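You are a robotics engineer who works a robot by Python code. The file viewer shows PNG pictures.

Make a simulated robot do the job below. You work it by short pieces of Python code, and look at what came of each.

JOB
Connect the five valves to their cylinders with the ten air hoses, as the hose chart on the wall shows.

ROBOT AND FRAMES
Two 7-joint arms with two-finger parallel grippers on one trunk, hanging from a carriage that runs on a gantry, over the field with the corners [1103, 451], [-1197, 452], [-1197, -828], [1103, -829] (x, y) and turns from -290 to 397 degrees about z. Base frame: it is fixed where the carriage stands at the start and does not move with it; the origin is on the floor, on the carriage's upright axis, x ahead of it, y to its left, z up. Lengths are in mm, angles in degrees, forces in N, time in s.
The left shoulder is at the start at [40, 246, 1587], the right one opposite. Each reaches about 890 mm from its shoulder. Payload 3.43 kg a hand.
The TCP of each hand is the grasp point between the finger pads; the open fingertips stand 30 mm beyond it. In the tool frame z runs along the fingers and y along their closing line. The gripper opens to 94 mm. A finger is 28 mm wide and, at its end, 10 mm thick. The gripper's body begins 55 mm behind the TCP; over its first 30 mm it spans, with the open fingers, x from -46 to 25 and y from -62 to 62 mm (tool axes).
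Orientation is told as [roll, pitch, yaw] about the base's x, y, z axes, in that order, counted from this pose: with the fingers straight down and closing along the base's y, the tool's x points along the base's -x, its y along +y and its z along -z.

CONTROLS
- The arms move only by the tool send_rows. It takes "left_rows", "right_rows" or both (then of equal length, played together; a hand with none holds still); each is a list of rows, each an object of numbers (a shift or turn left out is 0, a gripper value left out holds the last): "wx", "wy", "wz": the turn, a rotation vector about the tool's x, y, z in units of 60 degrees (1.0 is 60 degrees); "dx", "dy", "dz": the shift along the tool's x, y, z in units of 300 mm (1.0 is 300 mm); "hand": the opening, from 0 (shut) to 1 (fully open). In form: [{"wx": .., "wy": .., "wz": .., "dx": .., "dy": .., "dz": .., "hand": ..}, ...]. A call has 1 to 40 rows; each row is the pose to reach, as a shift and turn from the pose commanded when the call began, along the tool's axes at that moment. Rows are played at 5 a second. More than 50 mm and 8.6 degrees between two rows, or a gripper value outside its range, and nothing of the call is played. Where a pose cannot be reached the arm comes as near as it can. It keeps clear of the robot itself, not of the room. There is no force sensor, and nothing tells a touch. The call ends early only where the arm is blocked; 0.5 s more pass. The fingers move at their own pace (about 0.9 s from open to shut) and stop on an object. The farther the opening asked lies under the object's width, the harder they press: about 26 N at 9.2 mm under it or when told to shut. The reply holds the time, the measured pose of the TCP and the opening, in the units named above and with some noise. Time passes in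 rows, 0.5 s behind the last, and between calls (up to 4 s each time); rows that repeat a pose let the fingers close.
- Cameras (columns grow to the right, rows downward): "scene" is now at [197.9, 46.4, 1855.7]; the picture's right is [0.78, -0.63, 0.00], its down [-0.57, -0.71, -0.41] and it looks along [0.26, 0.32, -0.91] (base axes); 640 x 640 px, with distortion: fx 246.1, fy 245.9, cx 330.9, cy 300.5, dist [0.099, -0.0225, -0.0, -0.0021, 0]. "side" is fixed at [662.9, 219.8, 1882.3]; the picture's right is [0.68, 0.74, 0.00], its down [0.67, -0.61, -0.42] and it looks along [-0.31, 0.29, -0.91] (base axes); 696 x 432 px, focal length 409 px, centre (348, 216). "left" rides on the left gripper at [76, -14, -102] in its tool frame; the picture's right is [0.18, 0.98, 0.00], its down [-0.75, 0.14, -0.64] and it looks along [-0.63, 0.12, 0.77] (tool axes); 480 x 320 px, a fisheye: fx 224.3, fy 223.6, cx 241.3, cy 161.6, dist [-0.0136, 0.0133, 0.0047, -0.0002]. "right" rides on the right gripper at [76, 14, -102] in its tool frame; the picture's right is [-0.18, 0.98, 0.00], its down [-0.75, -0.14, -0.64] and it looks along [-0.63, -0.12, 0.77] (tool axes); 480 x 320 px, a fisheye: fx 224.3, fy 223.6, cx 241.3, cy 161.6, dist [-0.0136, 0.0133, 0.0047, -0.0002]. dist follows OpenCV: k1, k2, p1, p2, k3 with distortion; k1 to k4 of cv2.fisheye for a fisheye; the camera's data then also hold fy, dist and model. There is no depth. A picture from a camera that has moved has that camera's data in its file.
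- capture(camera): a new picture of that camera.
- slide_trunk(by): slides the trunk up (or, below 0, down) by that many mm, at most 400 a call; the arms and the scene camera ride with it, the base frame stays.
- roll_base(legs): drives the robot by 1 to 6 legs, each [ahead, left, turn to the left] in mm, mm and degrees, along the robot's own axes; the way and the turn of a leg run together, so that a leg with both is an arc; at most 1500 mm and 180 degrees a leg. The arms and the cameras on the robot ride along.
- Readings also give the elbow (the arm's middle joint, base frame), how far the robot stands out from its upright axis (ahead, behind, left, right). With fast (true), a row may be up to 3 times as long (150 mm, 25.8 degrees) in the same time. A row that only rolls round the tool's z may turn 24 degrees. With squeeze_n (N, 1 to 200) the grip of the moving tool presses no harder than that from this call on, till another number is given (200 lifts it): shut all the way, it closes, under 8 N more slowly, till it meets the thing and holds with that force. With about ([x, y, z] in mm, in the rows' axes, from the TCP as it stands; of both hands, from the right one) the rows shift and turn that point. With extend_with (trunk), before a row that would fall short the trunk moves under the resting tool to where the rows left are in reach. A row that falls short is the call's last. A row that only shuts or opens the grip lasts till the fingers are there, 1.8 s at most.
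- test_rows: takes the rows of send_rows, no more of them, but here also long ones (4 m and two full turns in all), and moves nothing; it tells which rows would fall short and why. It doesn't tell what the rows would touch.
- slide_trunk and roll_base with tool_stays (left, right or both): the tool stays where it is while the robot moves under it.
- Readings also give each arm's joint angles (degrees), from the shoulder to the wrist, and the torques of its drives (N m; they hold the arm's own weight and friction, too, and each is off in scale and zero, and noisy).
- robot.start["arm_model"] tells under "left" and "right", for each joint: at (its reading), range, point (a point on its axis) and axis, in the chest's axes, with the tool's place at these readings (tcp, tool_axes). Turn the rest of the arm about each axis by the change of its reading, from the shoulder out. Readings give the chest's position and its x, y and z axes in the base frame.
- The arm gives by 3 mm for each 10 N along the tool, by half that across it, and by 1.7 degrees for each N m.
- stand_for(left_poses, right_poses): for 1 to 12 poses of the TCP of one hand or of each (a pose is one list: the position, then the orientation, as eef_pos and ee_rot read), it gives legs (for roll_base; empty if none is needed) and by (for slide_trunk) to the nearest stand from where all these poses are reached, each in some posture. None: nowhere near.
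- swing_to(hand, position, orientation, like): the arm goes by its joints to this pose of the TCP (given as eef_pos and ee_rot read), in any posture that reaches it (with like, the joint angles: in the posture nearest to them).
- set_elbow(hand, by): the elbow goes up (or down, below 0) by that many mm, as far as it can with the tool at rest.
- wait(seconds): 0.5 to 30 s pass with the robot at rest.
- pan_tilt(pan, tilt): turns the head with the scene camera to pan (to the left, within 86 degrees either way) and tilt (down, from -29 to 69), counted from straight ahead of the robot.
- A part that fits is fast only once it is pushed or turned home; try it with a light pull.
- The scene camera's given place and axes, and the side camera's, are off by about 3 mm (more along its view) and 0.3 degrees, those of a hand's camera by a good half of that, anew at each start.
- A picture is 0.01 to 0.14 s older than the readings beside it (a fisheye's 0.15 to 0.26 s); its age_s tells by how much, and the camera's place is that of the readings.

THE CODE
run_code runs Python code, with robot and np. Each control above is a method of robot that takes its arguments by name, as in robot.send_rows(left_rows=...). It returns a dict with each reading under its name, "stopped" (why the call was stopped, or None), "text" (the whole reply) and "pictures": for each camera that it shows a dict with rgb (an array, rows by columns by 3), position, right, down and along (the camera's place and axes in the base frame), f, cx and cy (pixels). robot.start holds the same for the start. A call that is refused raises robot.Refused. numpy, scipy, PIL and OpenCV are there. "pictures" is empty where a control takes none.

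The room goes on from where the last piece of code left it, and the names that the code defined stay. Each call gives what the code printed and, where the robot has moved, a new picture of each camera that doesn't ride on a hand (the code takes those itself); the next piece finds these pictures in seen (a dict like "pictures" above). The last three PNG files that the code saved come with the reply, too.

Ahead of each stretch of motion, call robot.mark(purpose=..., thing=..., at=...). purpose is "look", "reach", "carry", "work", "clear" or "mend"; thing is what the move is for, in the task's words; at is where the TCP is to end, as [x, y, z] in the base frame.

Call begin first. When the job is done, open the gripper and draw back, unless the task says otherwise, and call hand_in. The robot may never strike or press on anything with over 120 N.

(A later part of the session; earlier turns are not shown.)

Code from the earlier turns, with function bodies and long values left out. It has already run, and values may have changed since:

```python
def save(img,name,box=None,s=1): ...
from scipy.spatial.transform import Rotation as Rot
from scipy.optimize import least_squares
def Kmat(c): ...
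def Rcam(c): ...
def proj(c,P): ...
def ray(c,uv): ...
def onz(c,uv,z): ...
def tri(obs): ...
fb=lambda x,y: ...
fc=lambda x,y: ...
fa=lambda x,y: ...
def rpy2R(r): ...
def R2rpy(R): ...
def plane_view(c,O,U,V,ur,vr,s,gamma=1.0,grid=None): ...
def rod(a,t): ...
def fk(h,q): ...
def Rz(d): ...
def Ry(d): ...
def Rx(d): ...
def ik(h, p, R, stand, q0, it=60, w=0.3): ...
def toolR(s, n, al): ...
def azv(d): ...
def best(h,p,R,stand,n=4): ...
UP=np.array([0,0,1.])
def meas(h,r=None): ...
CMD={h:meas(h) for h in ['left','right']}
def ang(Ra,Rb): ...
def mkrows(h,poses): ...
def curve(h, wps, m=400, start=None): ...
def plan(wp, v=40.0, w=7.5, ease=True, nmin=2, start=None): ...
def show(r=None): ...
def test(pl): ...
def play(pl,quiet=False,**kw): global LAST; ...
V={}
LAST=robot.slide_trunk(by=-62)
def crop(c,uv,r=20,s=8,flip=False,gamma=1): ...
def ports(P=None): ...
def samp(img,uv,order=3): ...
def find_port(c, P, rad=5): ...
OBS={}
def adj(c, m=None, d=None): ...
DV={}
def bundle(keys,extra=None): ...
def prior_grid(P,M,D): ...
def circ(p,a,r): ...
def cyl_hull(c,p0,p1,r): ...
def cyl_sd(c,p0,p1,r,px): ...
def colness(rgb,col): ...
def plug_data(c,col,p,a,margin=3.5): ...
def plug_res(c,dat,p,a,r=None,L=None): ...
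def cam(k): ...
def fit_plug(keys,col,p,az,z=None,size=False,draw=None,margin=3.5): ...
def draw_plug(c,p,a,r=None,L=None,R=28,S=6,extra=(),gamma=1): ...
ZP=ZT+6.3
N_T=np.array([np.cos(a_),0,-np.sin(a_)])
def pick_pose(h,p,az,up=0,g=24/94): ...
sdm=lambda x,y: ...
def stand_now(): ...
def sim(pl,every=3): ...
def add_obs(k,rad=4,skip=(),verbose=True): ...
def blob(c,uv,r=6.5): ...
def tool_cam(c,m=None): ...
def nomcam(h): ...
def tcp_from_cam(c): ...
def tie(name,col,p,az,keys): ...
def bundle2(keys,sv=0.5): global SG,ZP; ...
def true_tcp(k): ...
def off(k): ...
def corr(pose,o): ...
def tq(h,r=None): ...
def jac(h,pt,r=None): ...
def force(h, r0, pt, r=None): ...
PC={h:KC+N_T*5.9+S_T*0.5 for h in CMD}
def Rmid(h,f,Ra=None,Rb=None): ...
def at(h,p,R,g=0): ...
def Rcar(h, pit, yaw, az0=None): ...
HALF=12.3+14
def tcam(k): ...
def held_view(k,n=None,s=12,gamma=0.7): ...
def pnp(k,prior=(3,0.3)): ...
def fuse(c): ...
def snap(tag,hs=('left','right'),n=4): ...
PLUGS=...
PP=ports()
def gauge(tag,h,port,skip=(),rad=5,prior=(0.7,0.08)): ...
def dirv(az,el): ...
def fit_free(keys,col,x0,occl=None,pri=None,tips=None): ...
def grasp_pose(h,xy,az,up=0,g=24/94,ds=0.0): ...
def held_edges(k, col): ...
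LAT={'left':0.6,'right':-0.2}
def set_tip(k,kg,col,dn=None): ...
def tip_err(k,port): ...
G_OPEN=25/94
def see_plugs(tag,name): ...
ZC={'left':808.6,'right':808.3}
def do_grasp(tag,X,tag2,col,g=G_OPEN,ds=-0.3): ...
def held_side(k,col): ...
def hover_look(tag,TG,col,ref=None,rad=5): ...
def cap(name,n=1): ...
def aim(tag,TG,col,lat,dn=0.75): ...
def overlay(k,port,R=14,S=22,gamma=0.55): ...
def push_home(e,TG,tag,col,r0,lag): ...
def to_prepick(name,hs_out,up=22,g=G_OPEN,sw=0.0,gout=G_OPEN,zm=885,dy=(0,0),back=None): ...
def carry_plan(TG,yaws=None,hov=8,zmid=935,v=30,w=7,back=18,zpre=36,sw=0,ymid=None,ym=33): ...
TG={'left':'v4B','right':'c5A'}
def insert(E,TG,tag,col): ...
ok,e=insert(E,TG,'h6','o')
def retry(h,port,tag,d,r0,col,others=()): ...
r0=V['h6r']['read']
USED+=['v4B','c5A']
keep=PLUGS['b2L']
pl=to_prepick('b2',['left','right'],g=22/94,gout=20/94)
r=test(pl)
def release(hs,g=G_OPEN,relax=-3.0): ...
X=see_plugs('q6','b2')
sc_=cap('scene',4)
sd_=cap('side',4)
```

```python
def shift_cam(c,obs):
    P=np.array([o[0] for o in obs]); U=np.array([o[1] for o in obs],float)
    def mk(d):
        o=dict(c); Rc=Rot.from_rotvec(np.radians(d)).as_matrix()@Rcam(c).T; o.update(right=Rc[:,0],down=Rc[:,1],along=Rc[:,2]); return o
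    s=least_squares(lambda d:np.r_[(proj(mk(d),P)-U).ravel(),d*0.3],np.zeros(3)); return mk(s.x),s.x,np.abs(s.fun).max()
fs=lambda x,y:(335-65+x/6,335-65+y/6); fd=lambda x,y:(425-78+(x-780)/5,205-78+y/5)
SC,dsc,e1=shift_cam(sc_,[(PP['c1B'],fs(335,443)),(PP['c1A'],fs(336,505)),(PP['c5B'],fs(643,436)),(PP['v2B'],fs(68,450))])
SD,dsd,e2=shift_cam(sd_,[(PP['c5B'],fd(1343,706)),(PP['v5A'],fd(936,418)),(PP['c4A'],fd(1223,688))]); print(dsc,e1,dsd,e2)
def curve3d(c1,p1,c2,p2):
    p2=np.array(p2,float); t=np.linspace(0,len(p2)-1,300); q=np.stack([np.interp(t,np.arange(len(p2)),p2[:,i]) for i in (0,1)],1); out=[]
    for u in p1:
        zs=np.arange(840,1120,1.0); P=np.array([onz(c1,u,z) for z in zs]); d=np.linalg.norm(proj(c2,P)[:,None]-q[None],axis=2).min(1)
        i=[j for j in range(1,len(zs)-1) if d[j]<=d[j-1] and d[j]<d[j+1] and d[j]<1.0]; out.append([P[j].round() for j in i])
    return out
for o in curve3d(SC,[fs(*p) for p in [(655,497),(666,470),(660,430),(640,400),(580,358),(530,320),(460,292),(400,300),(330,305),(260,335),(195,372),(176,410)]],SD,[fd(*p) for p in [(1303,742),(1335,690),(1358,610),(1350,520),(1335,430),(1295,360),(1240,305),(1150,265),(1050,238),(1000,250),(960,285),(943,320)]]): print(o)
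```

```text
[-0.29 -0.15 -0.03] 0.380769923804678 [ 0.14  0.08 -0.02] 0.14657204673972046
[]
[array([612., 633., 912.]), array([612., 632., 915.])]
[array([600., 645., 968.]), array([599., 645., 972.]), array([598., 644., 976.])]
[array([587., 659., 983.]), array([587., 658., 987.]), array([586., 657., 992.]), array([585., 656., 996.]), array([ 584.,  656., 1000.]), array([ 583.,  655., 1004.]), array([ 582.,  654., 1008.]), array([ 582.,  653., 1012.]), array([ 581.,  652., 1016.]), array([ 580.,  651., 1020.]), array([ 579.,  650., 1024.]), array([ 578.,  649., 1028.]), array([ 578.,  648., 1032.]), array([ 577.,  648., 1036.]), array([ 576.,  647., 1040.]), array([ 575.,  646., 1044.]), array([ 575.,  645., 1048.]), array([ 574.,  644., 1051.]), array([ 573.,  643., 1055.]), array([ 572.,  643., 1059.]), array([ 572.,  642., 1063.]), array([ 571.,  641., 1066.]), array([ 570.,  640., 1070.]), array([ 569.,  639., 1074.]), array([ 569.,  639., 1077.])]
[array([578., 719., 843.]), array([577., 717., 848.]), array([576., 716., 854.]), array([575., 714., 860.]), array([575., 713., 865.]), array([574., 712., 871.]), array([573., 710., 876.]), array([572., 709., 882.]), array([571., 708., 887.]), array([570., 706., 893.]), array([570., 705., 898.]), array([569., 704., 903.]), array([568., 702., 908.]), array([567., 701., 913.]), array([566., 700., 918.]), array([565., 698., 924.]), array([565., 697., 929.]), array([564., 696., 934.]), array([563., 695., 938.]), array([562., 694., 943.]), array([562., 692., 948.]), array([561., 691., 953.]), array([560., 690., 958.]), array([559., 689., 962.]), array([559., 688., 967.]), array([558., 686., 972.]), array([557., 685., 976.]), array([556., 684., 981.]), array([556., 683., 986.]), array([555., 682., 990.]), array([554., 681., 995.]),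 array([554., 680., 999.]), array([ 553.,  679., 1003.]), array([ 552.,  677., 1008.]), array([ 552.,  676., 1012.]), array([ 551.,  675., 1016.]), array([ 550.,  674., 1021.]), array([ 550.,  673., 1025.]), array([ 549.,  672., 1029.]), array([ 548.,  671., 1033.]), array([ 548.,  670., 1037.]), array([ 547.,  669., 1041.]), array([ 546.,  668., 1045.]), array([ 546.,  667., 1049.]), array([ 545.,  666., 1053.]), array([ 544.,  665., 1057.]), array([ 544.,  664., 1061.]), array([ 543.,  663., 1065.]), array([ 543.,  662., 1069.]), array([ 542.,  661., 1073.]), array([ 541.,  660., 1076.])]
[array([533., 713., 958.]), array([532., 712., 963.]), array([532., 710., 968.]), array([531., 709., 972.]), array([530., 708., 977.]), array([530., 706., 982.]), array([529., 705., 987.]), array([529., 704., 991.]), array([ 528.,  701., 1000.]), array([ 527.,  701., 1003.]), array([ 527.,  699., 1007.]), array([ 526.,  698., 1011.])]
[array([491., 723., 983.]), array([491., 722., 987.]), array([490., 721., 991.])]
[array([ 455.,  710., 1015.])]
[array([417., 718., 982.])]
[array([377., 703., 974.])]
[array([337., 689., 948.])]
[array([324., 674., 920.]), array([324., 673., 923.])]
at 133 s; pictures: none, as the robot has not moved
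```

```python
X['right'][:4]=[696.1,494.3,ZP,0.5]; r0=LAST; g=22/94
oL=off('q6l'); oR=off('q6r')
def gp(h,xy,az,o,ds,dy,up):
    p,R,_=corr(grasp_pose(h,np.array(xy[:2])+[0,dy],az,0,g,ds),o); p[2]=ZC[h]+up; return (p,R,g)
xl=X['left']; xr=X['right']
L=[gp('left',xl,180.3,oL,*a) for a in [(23,-6.5,15),(28.5,-8,7),(29.5,-8,2.2),(28.5,-5,1.8),(25,-2.5,1.8),(17,-2,1.8),(8,-1.8,1.6),(2.3,-1.5,1.0),(1.3,-1.2,0)]]
Rr=[gp('right',xr,0.5,oR,1.0,-0.8,u) for u in [21,19,16,13,10,7,4,1.5,0]]
pl={'left':L+[(L[-1][0],L[-1][1],0)],'right':Rr+[(Rr[-1][0],Rr[-1][1],0)]}
play(pl)
snap('g6',n=3)
for h in X: print(h,'force',force(h,r0,np.r_[X[h][:2],ZP])[0],'tcp z',true_tcp('g6'+h[0])[0][2].round(2),'edges',np.round(held_edges('g6'+h[0],'b'),2))
save(np.hstack([held_view(k) for k in ['g6l','g6r']]+[crop(V['g6l'],(250,125),54,8,gamma=0.7)]),'a.png')
TG={'left':'v4A','right':'c5B'}
wp={}
for h in TG:
    sg=1 if h=='left' else -1; p0,Q0=CMD[h]; c0=p0+Q0@PC[h]; P=PP[TG[h]]
    m=c0+(P-c0)*[0.4,0.4,0]; m[2]=950; R3=Rcar(h,84,35); n3=Rcar(h,90,35)@N_T
    wp[h]=[at(h,c0+[sg*10,-3,26],Rcar(h,13,0)),at(h,m,Rcar(h,58,30)),at(h,P+(np.array([40,-4,HALF+62]) if h=='right' else np.array([-18,-12,HALF+55])),R3),at(h,P+([6,0,HALF+26] if h=='right' else [-2,-1,HALF+24]),Rcar(h,90,35)),at(h,P+[0,0,HALF+8],Rcar(h,90,35))]
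pl=plan(wp,v=30,w=7); r=test(pl); sim(pl,4)
```

```text
left pos [207.7 486.1 808.8] meas-cmd [-0.39  2.15  0.2 ] rot [-0.15  0.24 -0.11] w 10.4 q [ 15.   5. -74.  41. -42. -94.  21.]
right pos [678.6 491.3 809.1] meas-cmd [-2.11 -1.57  0.8 ] rot [ 0.03 -0.11  0.27] w 10.8 q [ 14.  12. -78.  50. -22. -95.   1.]
t 136.1 chest [422.8, 265.7, 1525.8] stopped None
left force [-2.02 -0.69  4.11] tcp z 808.91 edges [ 14.22 -16.71]
right force [-1.58 -1.39  6.52] tcp z 809.11 edges [ 17.   -13.95]
18 rows: every row is in reach
left 0 tcp [209. 483. 812.] q [ 14.   7. -72.  46. -45. -95.  22.] e 0.0 m 20 elbow [ 167.  405. 1199.] w5 [313. 513. 979.] w6 [361. 483. 925.]
left 4 tcp [217. 488. 885.] q [ -2.  24. -46.  89. -54. -94.  18.] e 0.0 m 21 elbow [  62.  324. 1206.] w5 [ 239.  509. 1082.] w6 [ 308.  492. 1051.]
left 8 tcp [224. 517. 962.] q [-22.  12. -10. 111. -49. -90.  -1.] e 0.0 m 25 elbow [ 110.  216. 1206.] w5 [ 180.  488. 1160.] w6 [ 250.  521. 1150.]
left 12 tcp [255. 574. 964.] q [-22.  -7.  12. 108. -54. -72. -16.] e 0.0 m 16 elbow [ 212.  212. 1202.] w5 [ 153.  485. 1147.] w6 [ 205.  543. 1145.]
left 16 tcp [295. 614. 900.] q [-18.   3.   1.  90. -42. -40. -16.] e 0.0 m 26 elbow [ 154.  238. 1195.] w5 [ 153.  497. 1077.] w6 [ 205.  551. 1056.]
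left 17 tcp [295. 614. 894.] q [-17.   5.  -1.  88. -41. -38. -15.] e 0.0 m 28 elbow [ 147.  241. 1194.] w5 [ 153.  499. 1073.] w6 [ 206.  551. 1049.]
right 0 tcp [680. 492. 812.] q [ 14.  15. -77.  54. -24. -94.   1.] e 0.0 m 21 elbow [ 728.  385. 1202.] w5 [579. 493. 984.] w6 [528. 491. 925.]
right 4 tcp [674. 498. 884.] q [ -2.  30. -49.  92. -32. -90.  -3.] e 0.0 m 25 elbow [ 820.  304. 1220.] w5 [ 650.  490. 1088.] w6 [ 582.  503. 1051.]
right 8 tcp [674. 534. 962.] q [-22.  11.  -5. 110. -38. -89. -21.] e 0.0 m 26 elbow [ 729.  203. 1205.] w5 [ 702.  483. 1160.] w6 [ 647.  538. 1150.]
right 12 tcp [675. 614. 968.] q [ -7. -22.  37. 102. -48. -84. -51.] e 0.0 m 1 elbow [ 558.  291. 1204.] w5 [ 733.  506. 1141.] w6 [ 725.  584. 1148.]
right 16 tcp [636. 654. 901.] q [ -2. -15.  38.  79. -56. -60. -44.] e 0.0 m 8 elbow [ 604.  312. 1192.] w5 [ 750.  517. 1061.] w6 [ 726.  591. 1057.]
right 17 tcp [635. 654. 894.] q [ -4. -11.  33.  78. -55. -56. -41.] e 0.0 m 12 elbow [ 620.  305. 1189.] w5 [ 753.  519. 1057.] w6 [ 724.  591. 1049.]
at 136 s; pictures: scene, side, a.png
```

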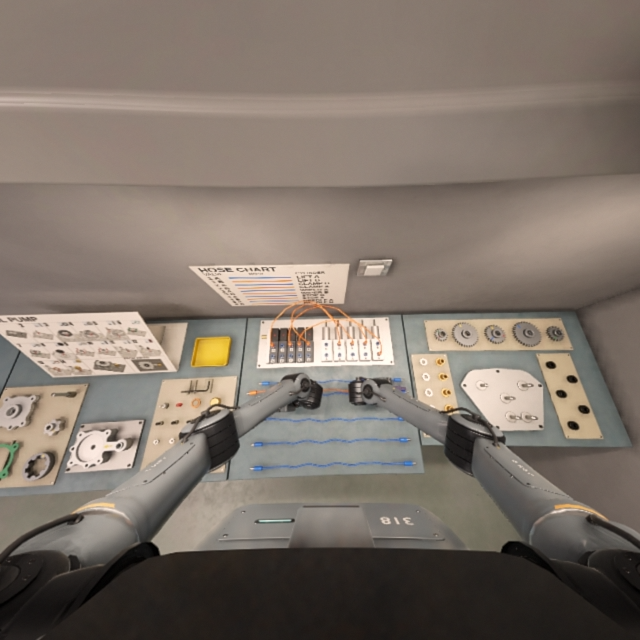

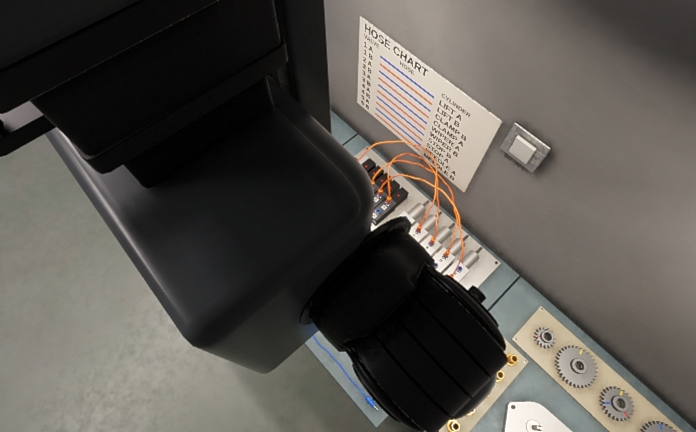

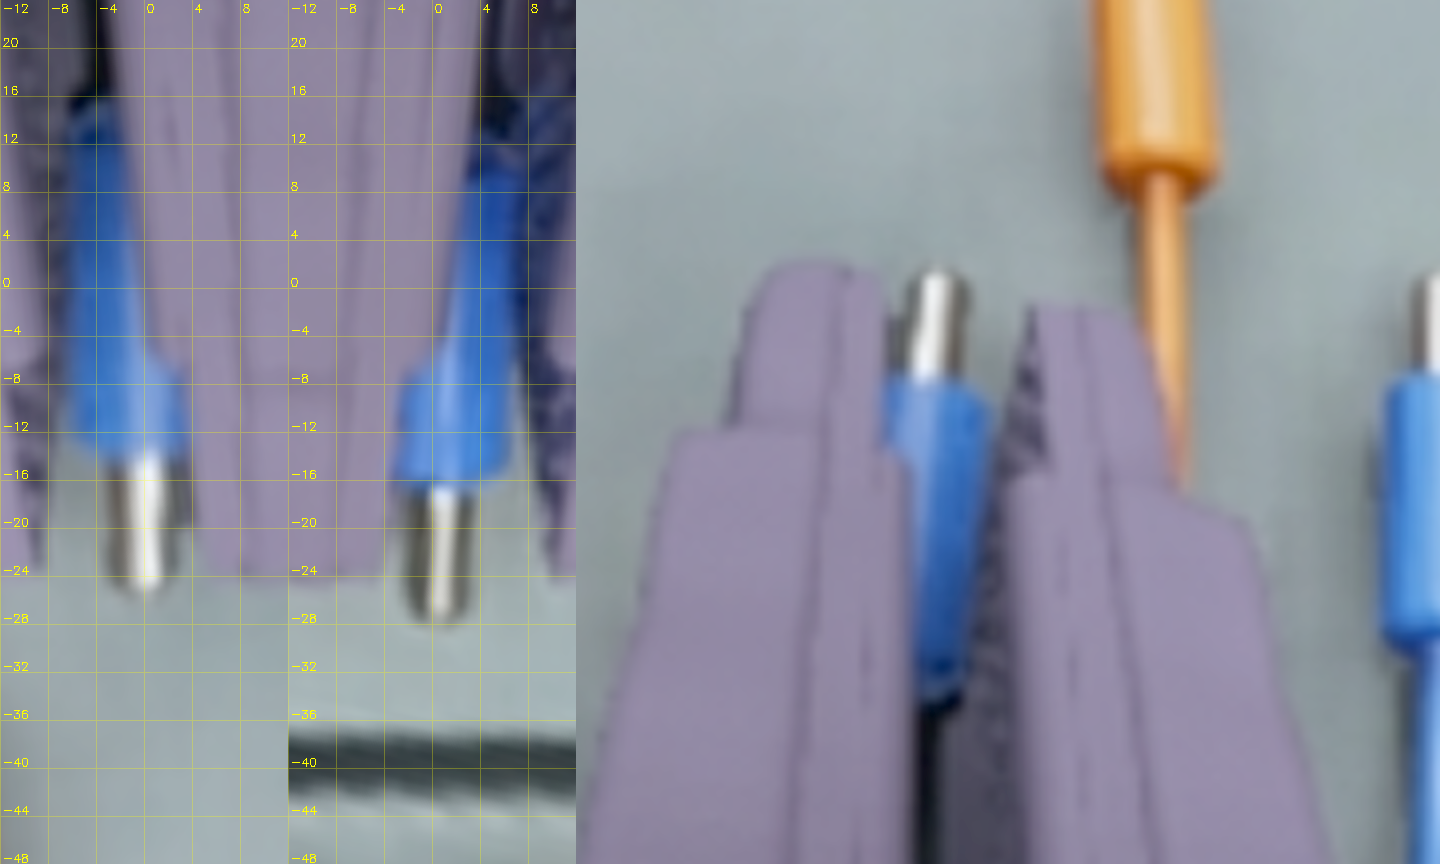

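```python
pl=plan(wp,v=25,w=6); r=test(pl); assert 'every row' in r['text']
robot.mark(purpose='carry',thing='blue hose to valve 4 A and STOP B',at=[635,654,872])
play(pl)
E=hover_look('h7',TG,'b','g6')
```

```text
21 rows: every row is in reach
left pos [295.8 616.2 893.1] meas-cmd [ 0.61  2.23 -0.75] rot [-0.18  0.12  0.14] w 10.5 q [-17.   3.   1.  88. -41. -40. -17.]
right pos [634.3 654.6 894.4] meas-cmd [-0.35  0.72  0.55] rot [-0.19  0.01 -0.09] w 10.7 q [ -6.  -6.  25.  78. -56. -50. -32.]
t 141.4 chest [423.0, 265.8, 1525.6] stopped None
h7l front 14.11 back -14.60 len 28.71 dn 0.60
  ports 8 rms 0.18 dv [ 1.05 -0.36 -1.31  0.   -0.02  0.03] side -5.37 tip-port [0.71 2.09 8.5 ] axis [-0.17 -0.22] w 10.5
h7r front 15.93 back -13.29 len 29.22 dn 0.60
  ports 4 rms 0.11 dv [ 0.65  0.06 -0.41 -0.    0.    0.01] side 5.87 tip-port [1.38 0.29 7.95] axis [ 0.01 -0.23] w 10.7
at 142 s; pictures: scene, side, a.png, b.png
```

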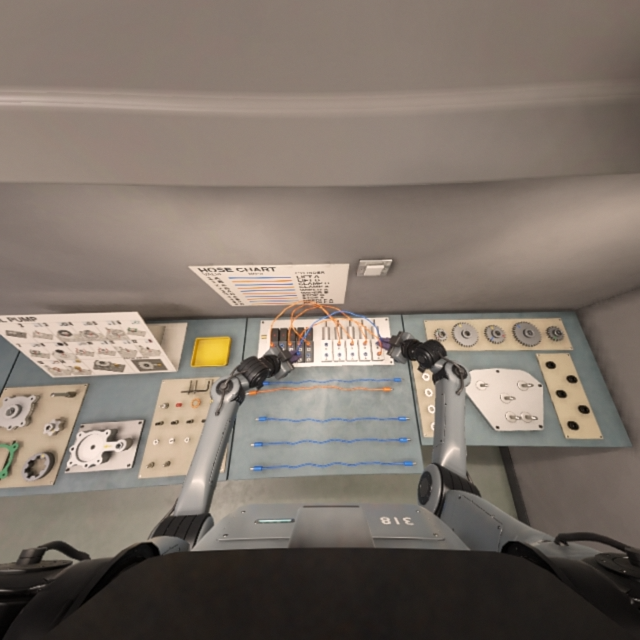

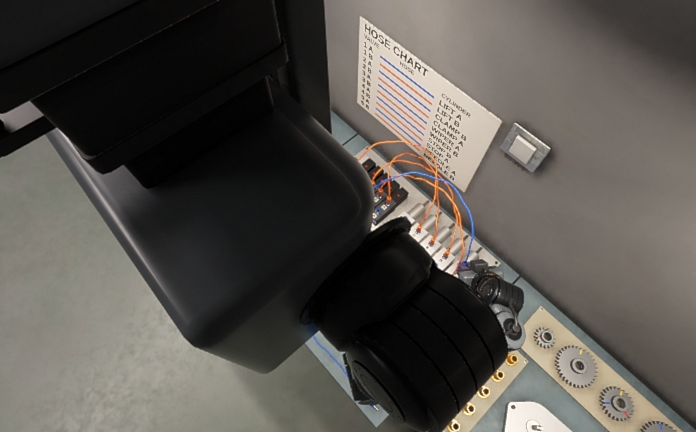

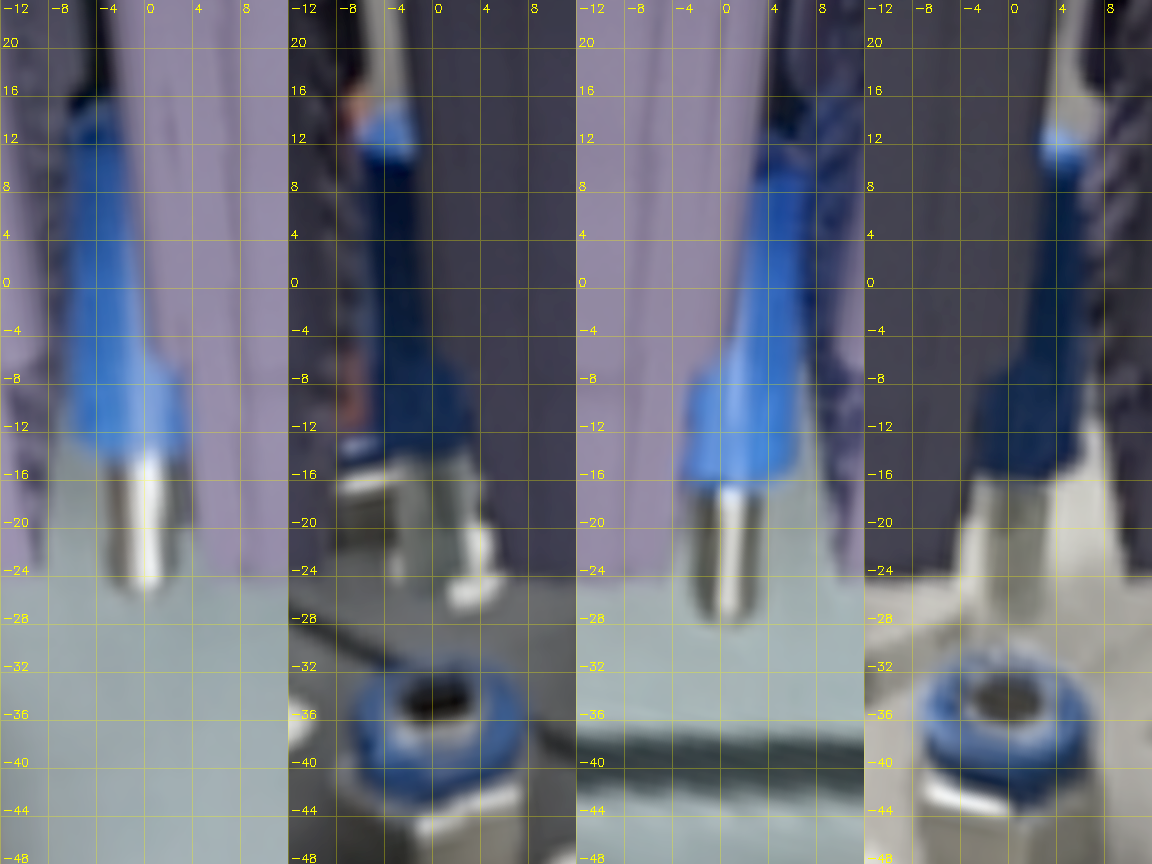

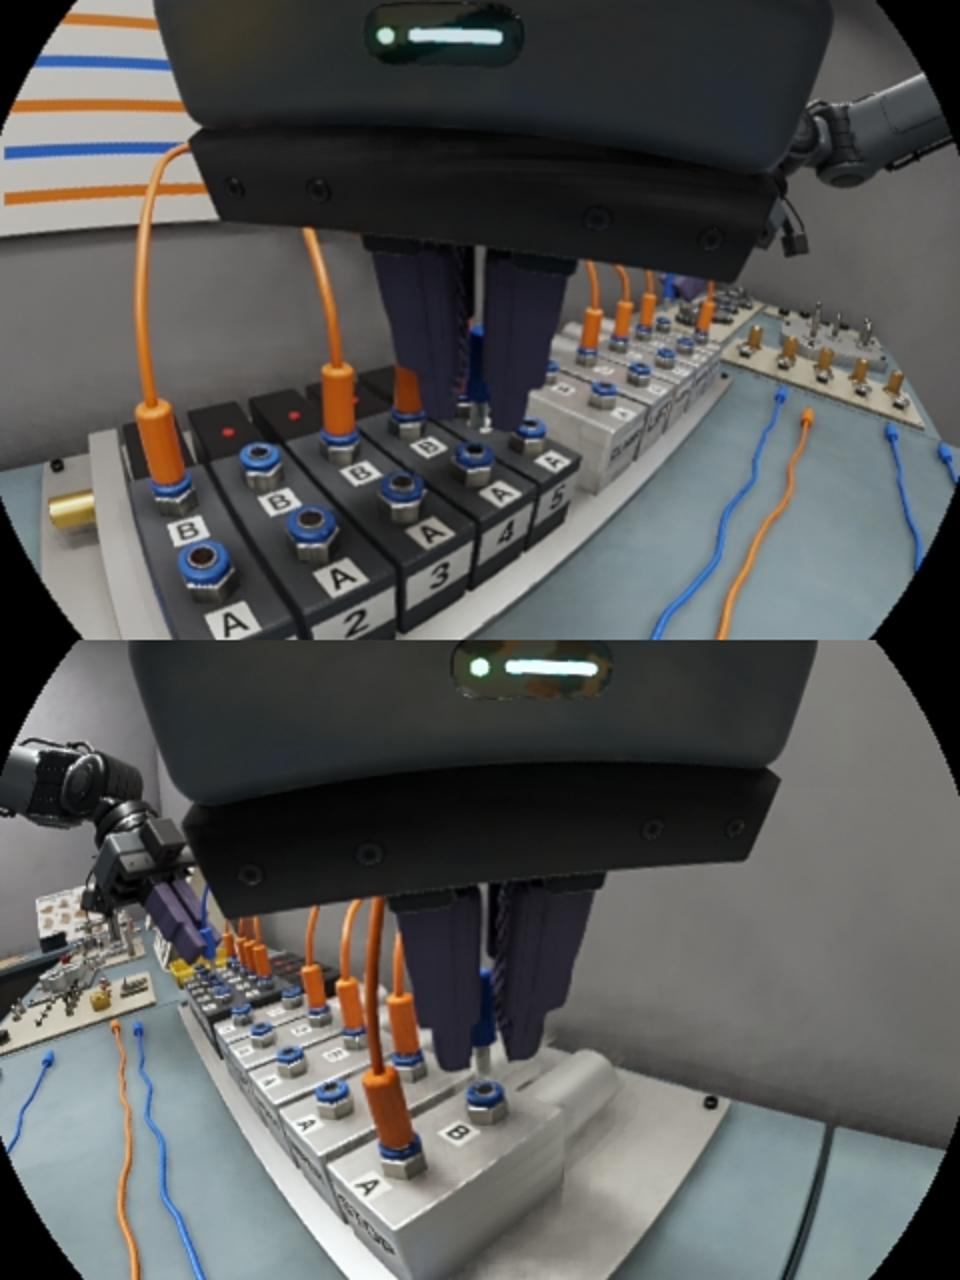

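```python
SCW={'fl':np.array([150,603,791.]),'fr':np.array([671,603,791.]),'bl':np.array([150,778,791.]),'br':np.array([671,778,791.])}
def find_screw(c,P):
    uv=proj(c,P); d=np.linalg.norm(P-c['position']); r=4.3*224/d
    if d>330 or not(12<uv[0]<468 and 12<uv[1]<308) or np.hypot(*(uv-[241,162]))>238: return None
    g=c['rgb'].astype(float).mean(-1); ys,xs=np.mgrid[0:g.shape[0],0:g.shape[1]]; u=uv.copy()
    for it in range(4):
        rr=np.hypot(xs-u[0],ys-u[1]); ring=g[(rr>r+1.2)&(rr<r+2.7)]; bg=np.median(ring); m=rr<r+1.8
        lo=np.percentile(g[rr<r*0.8],30)
        if bg-lo<50 or lo>70: return None
        w=np.clip((bg*0.8-g)/(bg*0.8-lo-15),0,1)*m; u=np.array([(w*xs).sum(),(w*ys).sum()])/w.sum()
    if np.percentile(ring,15)<bg*0.62 or np.linalg.norm(u-uv)>4.5 or not 0.45<w.sum()/(np.pi*r*r)<1.35: return None
    return u
for n in SCW:
    ob=[(k,find_screw(cam(k),SCW[n])) for k in V if k in DV and len(OBS.get(k,{}))>=5]; ob=[(k,u) for k,u in ob if u is not None]
    if len(ob)>=3:
        s=least_squares(lambda P:np.concatenate([proj(cam(k),P)-u for k,u in ob]),SCW[n],loss='soft_l1',f_scale=0.3); SCW[n]=s.x
        print(n,s.x,len(ob),'rms',np.sqrt((s.fun**2).mean()).round(2),np.sqrt(np.diag(np.linalg.inv(s.jac.T@s.jac)))*0.25)
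    else: print(n,len(ob))
def pnp(k,prior=(0.7,0.08)):
    pp=ports(); ns=list(OBS[k]); P=[pp[n] for n in ns]; U=[OBS[k][n] for n in ns]; W=[0.2]*len(ns)
    for n in SCW:
        u=find_screw(adj(V[k]),SCW[n])
        if u is not None: P.append(SCW[n]); U.append(u); W.append(0.3)
    P=np.array(P); U=np.array(U); W=np.array(W)[:,None]
    s=least_squares(lambda d:np.r_[((proj(adj(V[k],None,d),P)-U)/W).ravel(),d/([prior[0]]*3+[prior[1]]*3)],np.zeros(6),loss='soft_l1',f_scale=2)
    e=proj(adj(V[k],None,s.x),P)-U
    return s.x,np.sqrt((e**2).mean()),np.sqrt(np.diag(np.linalg.inv(s.jac.T@s.jac))),len(P)
def aim(tag,TG,col,lat,dn=0.4):
    E={}; snap(tag,tuple(TG),8)
    for h in TG:
        k=tag+h[0]; add_obs(k,5,skip=USED,verbose=False); d,rms,sd_,n=pnp(k); DV[k]=d
        LAT[h]=lat[h]; set_tip(k,None,col,dn); E[h]=tip_err(k,TG[h]); print('  marks',n,'rms %.2f'%rms,'dv',d,'sd',sd_[:3],'tip-port',E[h])
    return E
E=aim('h7',TG,'b',{'left':0.2,'right':-0.6})
save(np.hstack([overlay('h7'+h[0],TG[h],R=16,S=19) for h in TG]),'a.png')
```

```text
fl [151.97 602.19 790.2 ] 23 rms 0.12 [0.14 0.11 0.16]
fr [672.3  602.48 789.52] 20 rms 0.22 [0.2  0.15 0.2 ]
bl [153.17 774.27 792.75] 6 rms 0.52 [0.33 0.68 0.49]
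br [674.33 781.2  789.41] 4 rms 0.39 [1.81 3.29 1.72]
h7l front 14.10 back -14.60 len 28.70 dn 0.40
  marks 8 rms 0.18 dv [ 1.05 -0.36 -1.3   0.   -0.02  0.03] sd [0.14 0.23 0.24] tip-port [1.11 1.87 8.42]
h7r front 15.90 back -13.27 len 29.18 dn 0.40
  marks 4 rms 0.11 dv [ 0.65  0.06 -0.41 -0.    0.    0.01] sd [0.32 0.32 0.32] tip-port [1.15 0.33 7.89]
at 142 s; pictures: a.png
```

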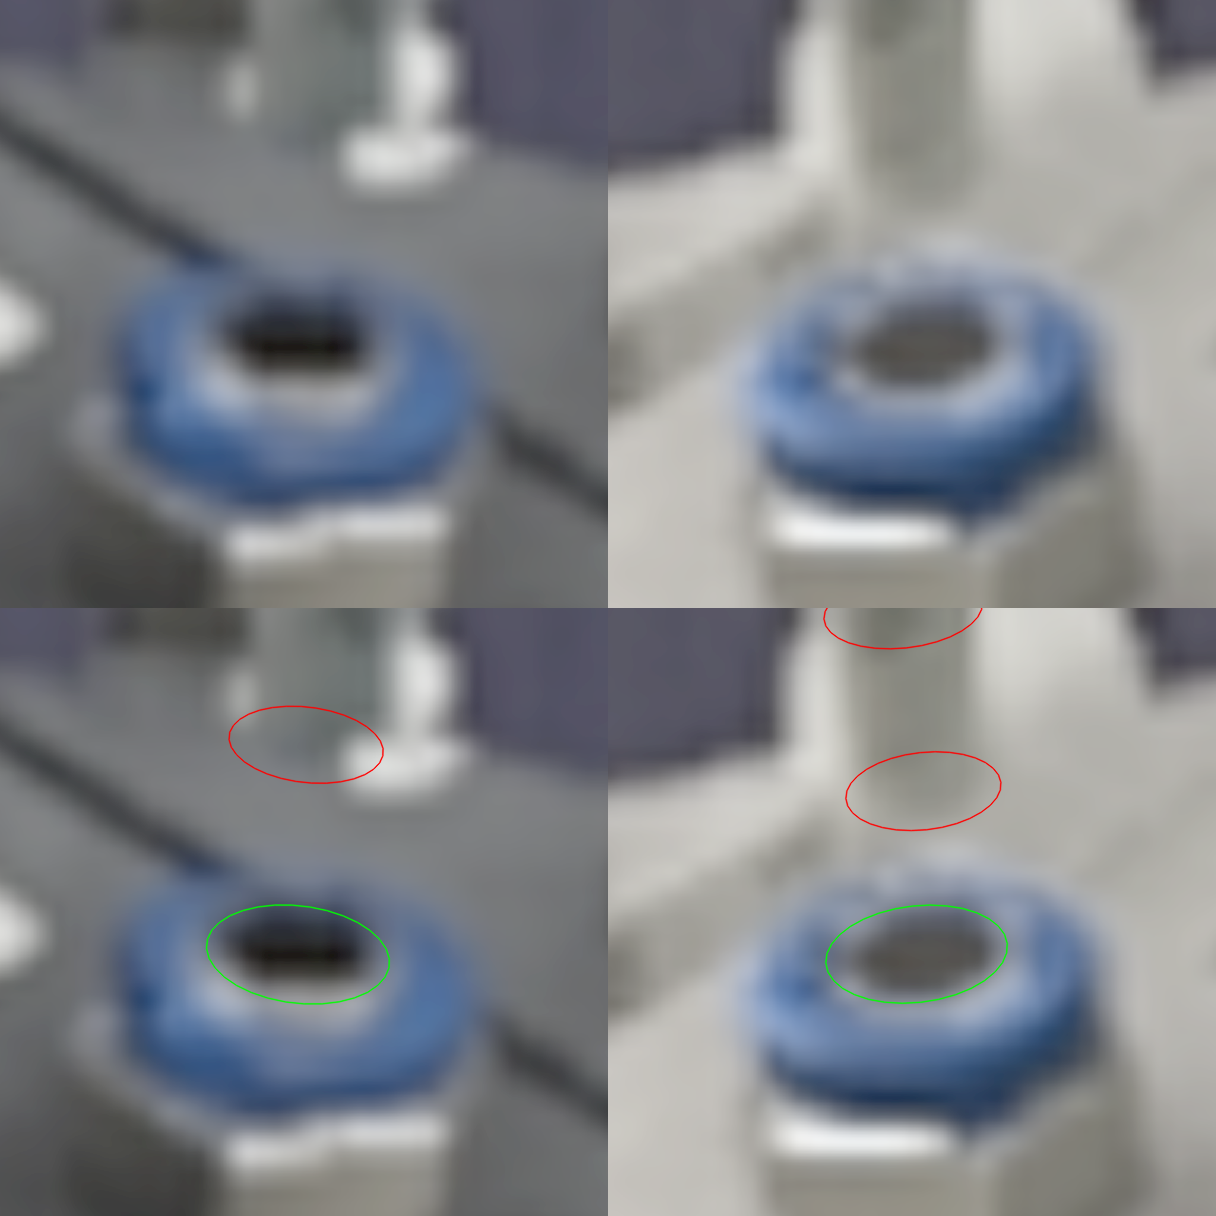

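```python
SCW.pop('bl'); SCW.pop('br')
E=aim('h7',TG,'b',{'left':0.0,'right':-0.6})
def insert(E,TG,tag,col):
    hs=list(E); r0=LAST; e0={h:held_edges(tag+h[0],col) for h in hs}; sk=USED+list(TG.values())
    wp={h:[(CMD[h][0]-E[h]+[0,0,3.5],CMD[h][1],0),(CMD[h][0]-E[h]+[0,0,-5.5],CMD[h][1],0)] for h in hs}
    play(plan(wp,v=4.5),True); e={}; ok=True
    for h in hs:
        F=force(h,r0,PP[TG[h]])[0]; e[h]=gauge(tag+'a',h,TG[h],sk); f=held_edges(tag+'a'+h[0],col); print('   F',F,'edges',np.round(f,2))
        ok&=(e[h][2]<-2.5) and abs(f[1]-e0[h][1])<0.8 and F[2]<14
    if ok: return push_home(e,TG,tag,col,r0,{h:float(np.clip(5.5+e[h][2],0.5,2.2)) for h in hs}),e
    show(); print('not in')
    save(np.hstack([overlay(tag+'a'+h[0],TG[h]) for h in hs]),'a.png')
    return False,e
robot.mark(purpose='work',thing='blue hose plugs home in valve 4 A and STOP B',at=list(CMD['right'][0]-E['right']-[0,0,13]))
ok,e=insert(E,TG,'h7','b')
```

```text
h7l front 14.06 back -14.60 len 28.66 dn 0.40
  marks 9 rms 0.18 dv [ 1.02 -0.35 -1.35  0.   -0.02  0.02] sd [0.13 0.22 0.23] tip-port [1.21 1.72 8.42]
h7r front 15.90 back -13.29 len 29.18 dn 0.40
  marks 4 rms 0.11 dv [ 0.66  0.06 -0.4  -0.    0.    0.01] sd [0.32 0.32 0.32] tip-port [1.16 0.32 7.9 ]
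h7al 6 ports; tip-port [-0.2  -0.   -4.17]
   F [-0.03 -0.35  2.1 ] edges [ 14.27 -14.99]
h7ar 4 ports; tip-port [ 0.28  0.04 -4.59]
   F [ 1.26 -0.85  4.81] edges [ 16.1  -13.39]
h7bl 4 ports; tip-port [  0.09  -0.3  -13.05]
   F [-1.64 -3.94 12.55]
h7br 3 ports; tip-port [  0.22   0.1  -13.14]
   F [ 0.35 -2.69 14.54]
h7cl 5 ports; tip-port [  0.11  -0.08 -12.67]
   F [ 1.77  2.39 -7.96] edges [ 18.95 -14.87]
h7cr 5 ports; tip-port [  0.25  -0.05 -12.98]
   F [ 1.06 -0.1  -5.39] edges [ 20.61 -13.5 ]
left pos [295.6 613.  872.3] meas-cmd [ 1.61  0.75 -3.73] rot [-0.25  0.07  0.19] w 10.4 q [-16.   4.   0.  84. -39. -37. -19.]
right pos [634.6 653.7 872.7] meas-cmd [ 1.11  0.15 -3.86] rot [-0.18 -0.12 -0.04] w 10.7 q [ -5.  -5.  24.  73. -52. -48. -36.]
t 145.8 chest [423.2, 265.8, 1525.4] stopped None
ok True
at 146 s; pictures: scene, side, a.png
```

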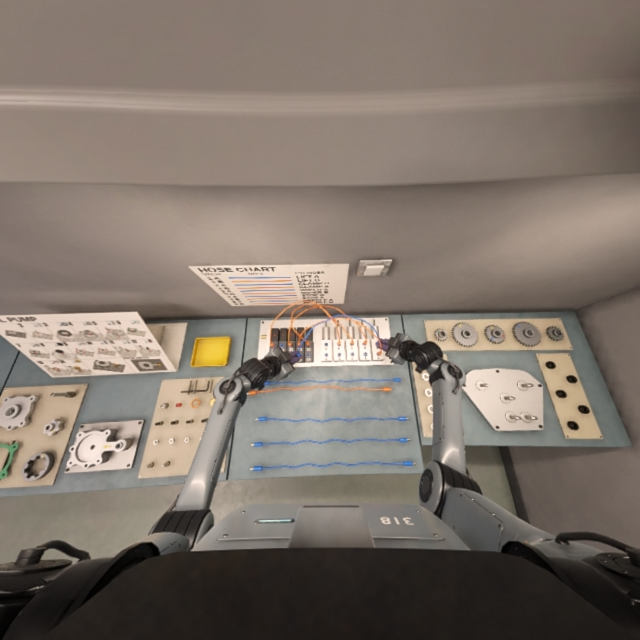

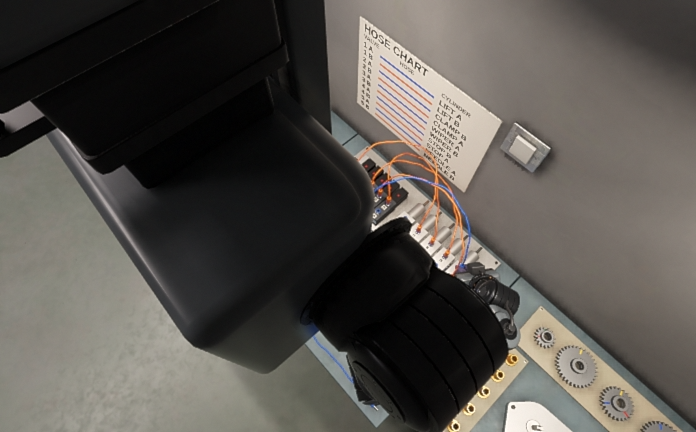

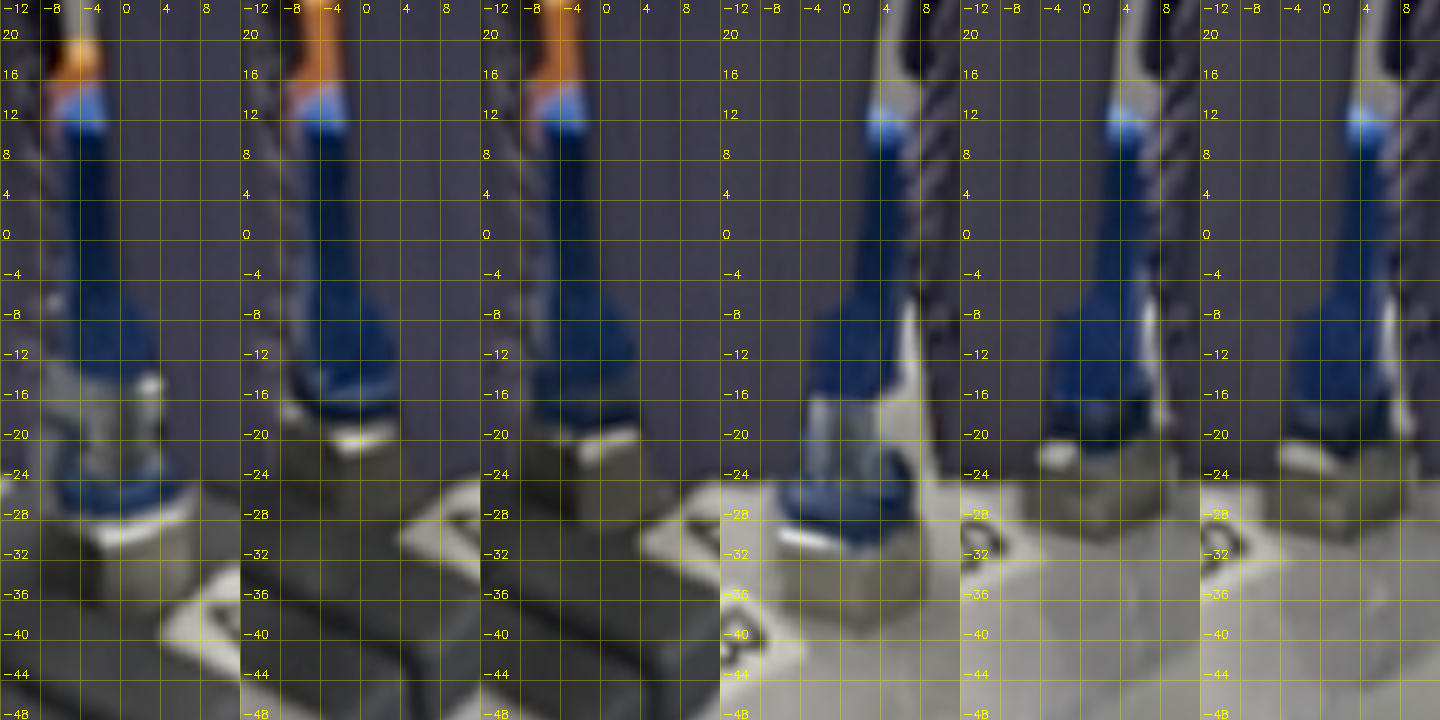

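```python
USED+=['v4A','c5B']
def scene(n=4):
    c=cap('scene',n); Rc=Rot.from_rotvec(np.radians(dsc)).as_matrix()@Rcam(c).T; c.update(right=Rc[:,0],down=Rc[:,1],along=Rc[:,2]); return c
sc_=scene(5)
save(plane_view(sc_,[0,0,ZP],[1,0,0],[0,1,0],(80,760),(240,820),2,1,50),'a.png')
print(fit_plug(['g6l'],'o',[137,503,ZP],185,z=ZP),fit_plug(['q6l'],'b',[183,417,ZP],180,z=ZP))
save(np.hstack([crop(sc_,(335,335),65,6),crop(cap('side',4),(425,205),78,5)]),'b.png')
```

```text
(array([138.43, 504.48, 786.89, 185.92,   6.2 ,  24.7 ]), np.float64(0.11767870596868651)) (array([181.78, 417.  , 786.89, 180.26,   6.2 ,  24.7 ]), np.float64(0.10872991628137768))
at 146 s; pictures: a.png, b.png
```

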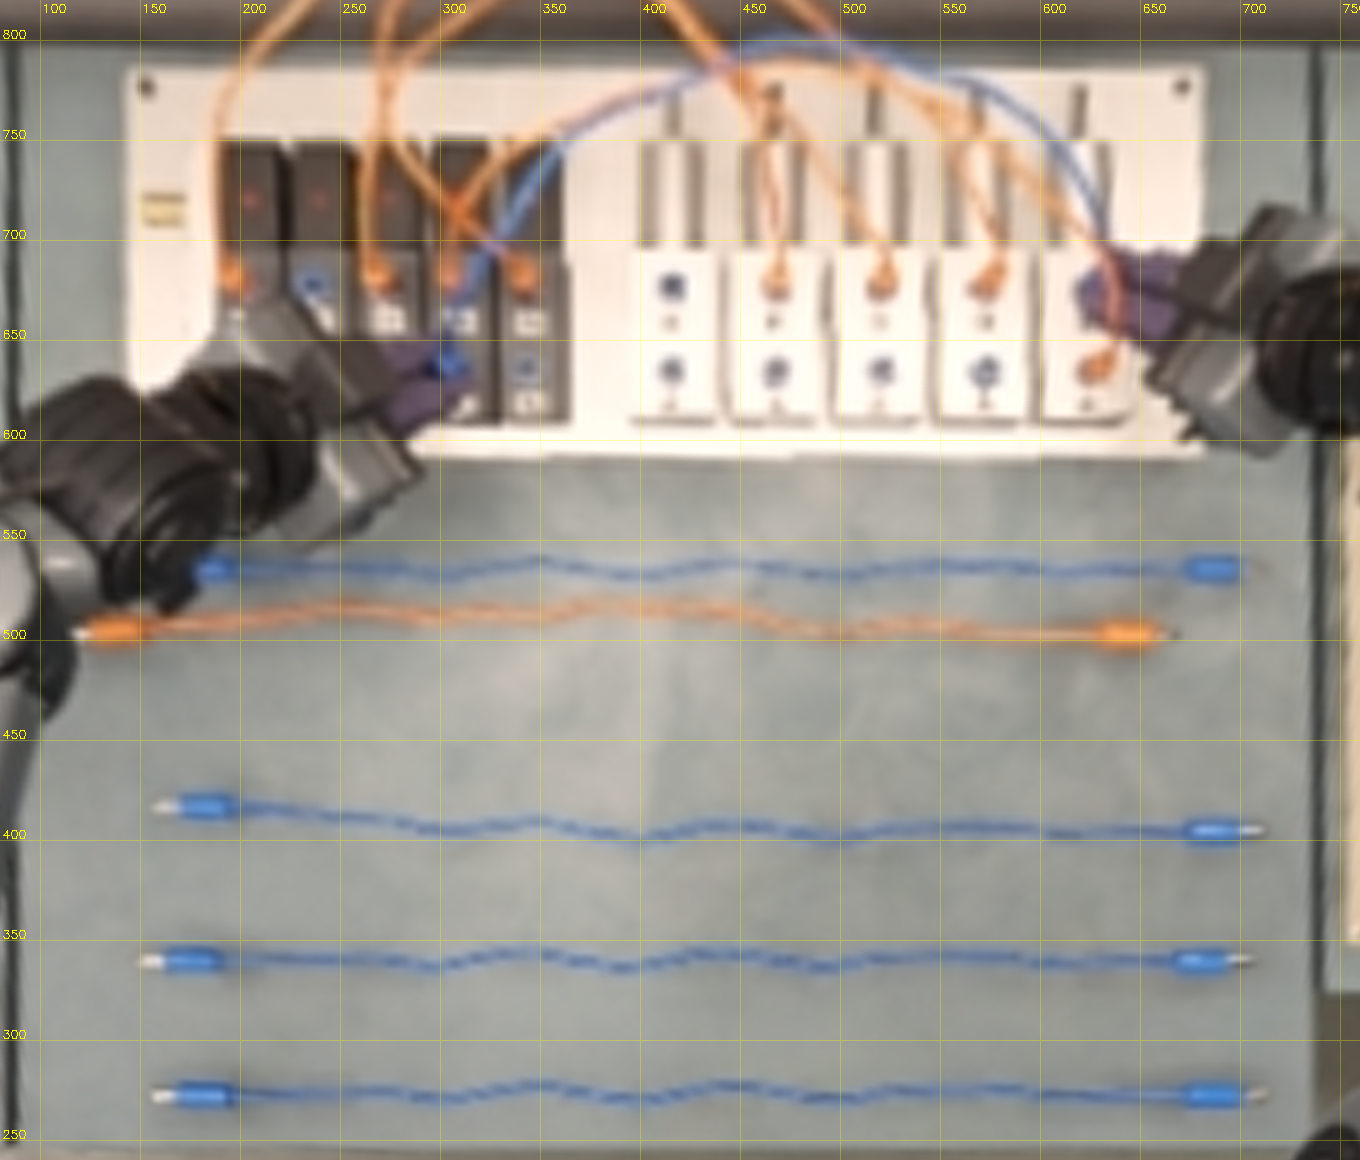

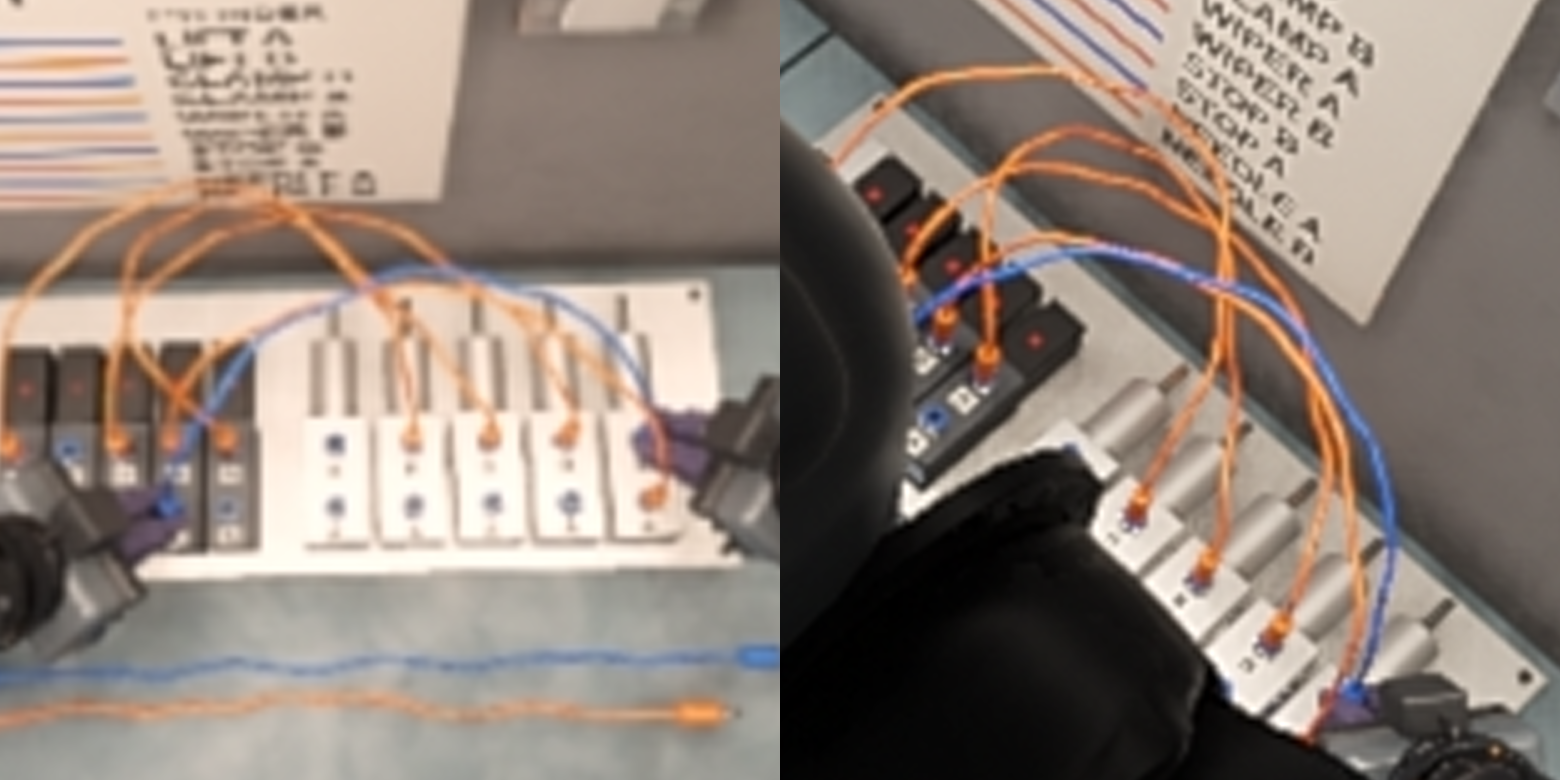

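```python
PLUGS['o2L']=(138.4,504.5); PLUGS['o2R']=(643,502.5); PLUGS['b3L']=(181.8,417)
nl=CMD['left'][1]@N_T; nr=CMD['right'][1]@N_T
pl=to_prepick('o2',['left','right'],g=24/94,gout=21/94,dy=(-2,-2),back={'left':nl*32+UP*32,'right':nr*58+UP*30})
r=test(pl); assert 'every row' in r['text']
print([ (p+R@PC['right']).round() for p,R,g in pl['right'][:8]])
robot.mark(purpose='clear',thing='blue hose plugs in valve 4 A and STOP B',at=list(pl['right'][2][0]))
release(['left','right'],21/94)
robot.mark(purpose='reach',thing='orange hose for valve 2 B and CLAMP A',at=[626,503,809])
play(pl)
X=see_plugs('q7','o2')
```

```text
18 rows: every row is in reach
[array([621., 663., 863.]), array([641., 653., 875.]), array([662., 634., 889.]), array([660., 607., 890.]), array([658., 589., 889.]), array([655., 575., 888.]), array([653., 562., 887.]), array([651., 551., 886.])]
left pos [154.4 501.2 829.1] meas-cmd [ 0.26  0.2  -1.5 ] rot [-0.06 -0.    0.28] w 24.0 q [ 12.  18. -69.  59. -33. -99.   8.]
right pos [627.9 501.2 829.8] meas-cmd [ 1.64 -0.2  -0.8 ] rot [0.12 0.2  0.06] w 23.4 q [  14.    8.  -75.   52.  -23. -100.    0.]
t 151.2 chest [423.1, 265.8, 1525.5] stopped None
q7l [137.86 505.51 786.89 186.28   6.4   24.92] 0.1 vs [138.4 504.5] off [ 0.53  0.55 -0.57] [-0.09 -0.01  0.3 ]
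q7r [642.92 502.54 786.89  -0.85   6.22  25.2 ] 0.08 vs [643.  502.5] off [ 1.28 -0.36 -1.11] [0.13 0.2  0.07]
at 151 s; pictures: scene, side, a.png
```

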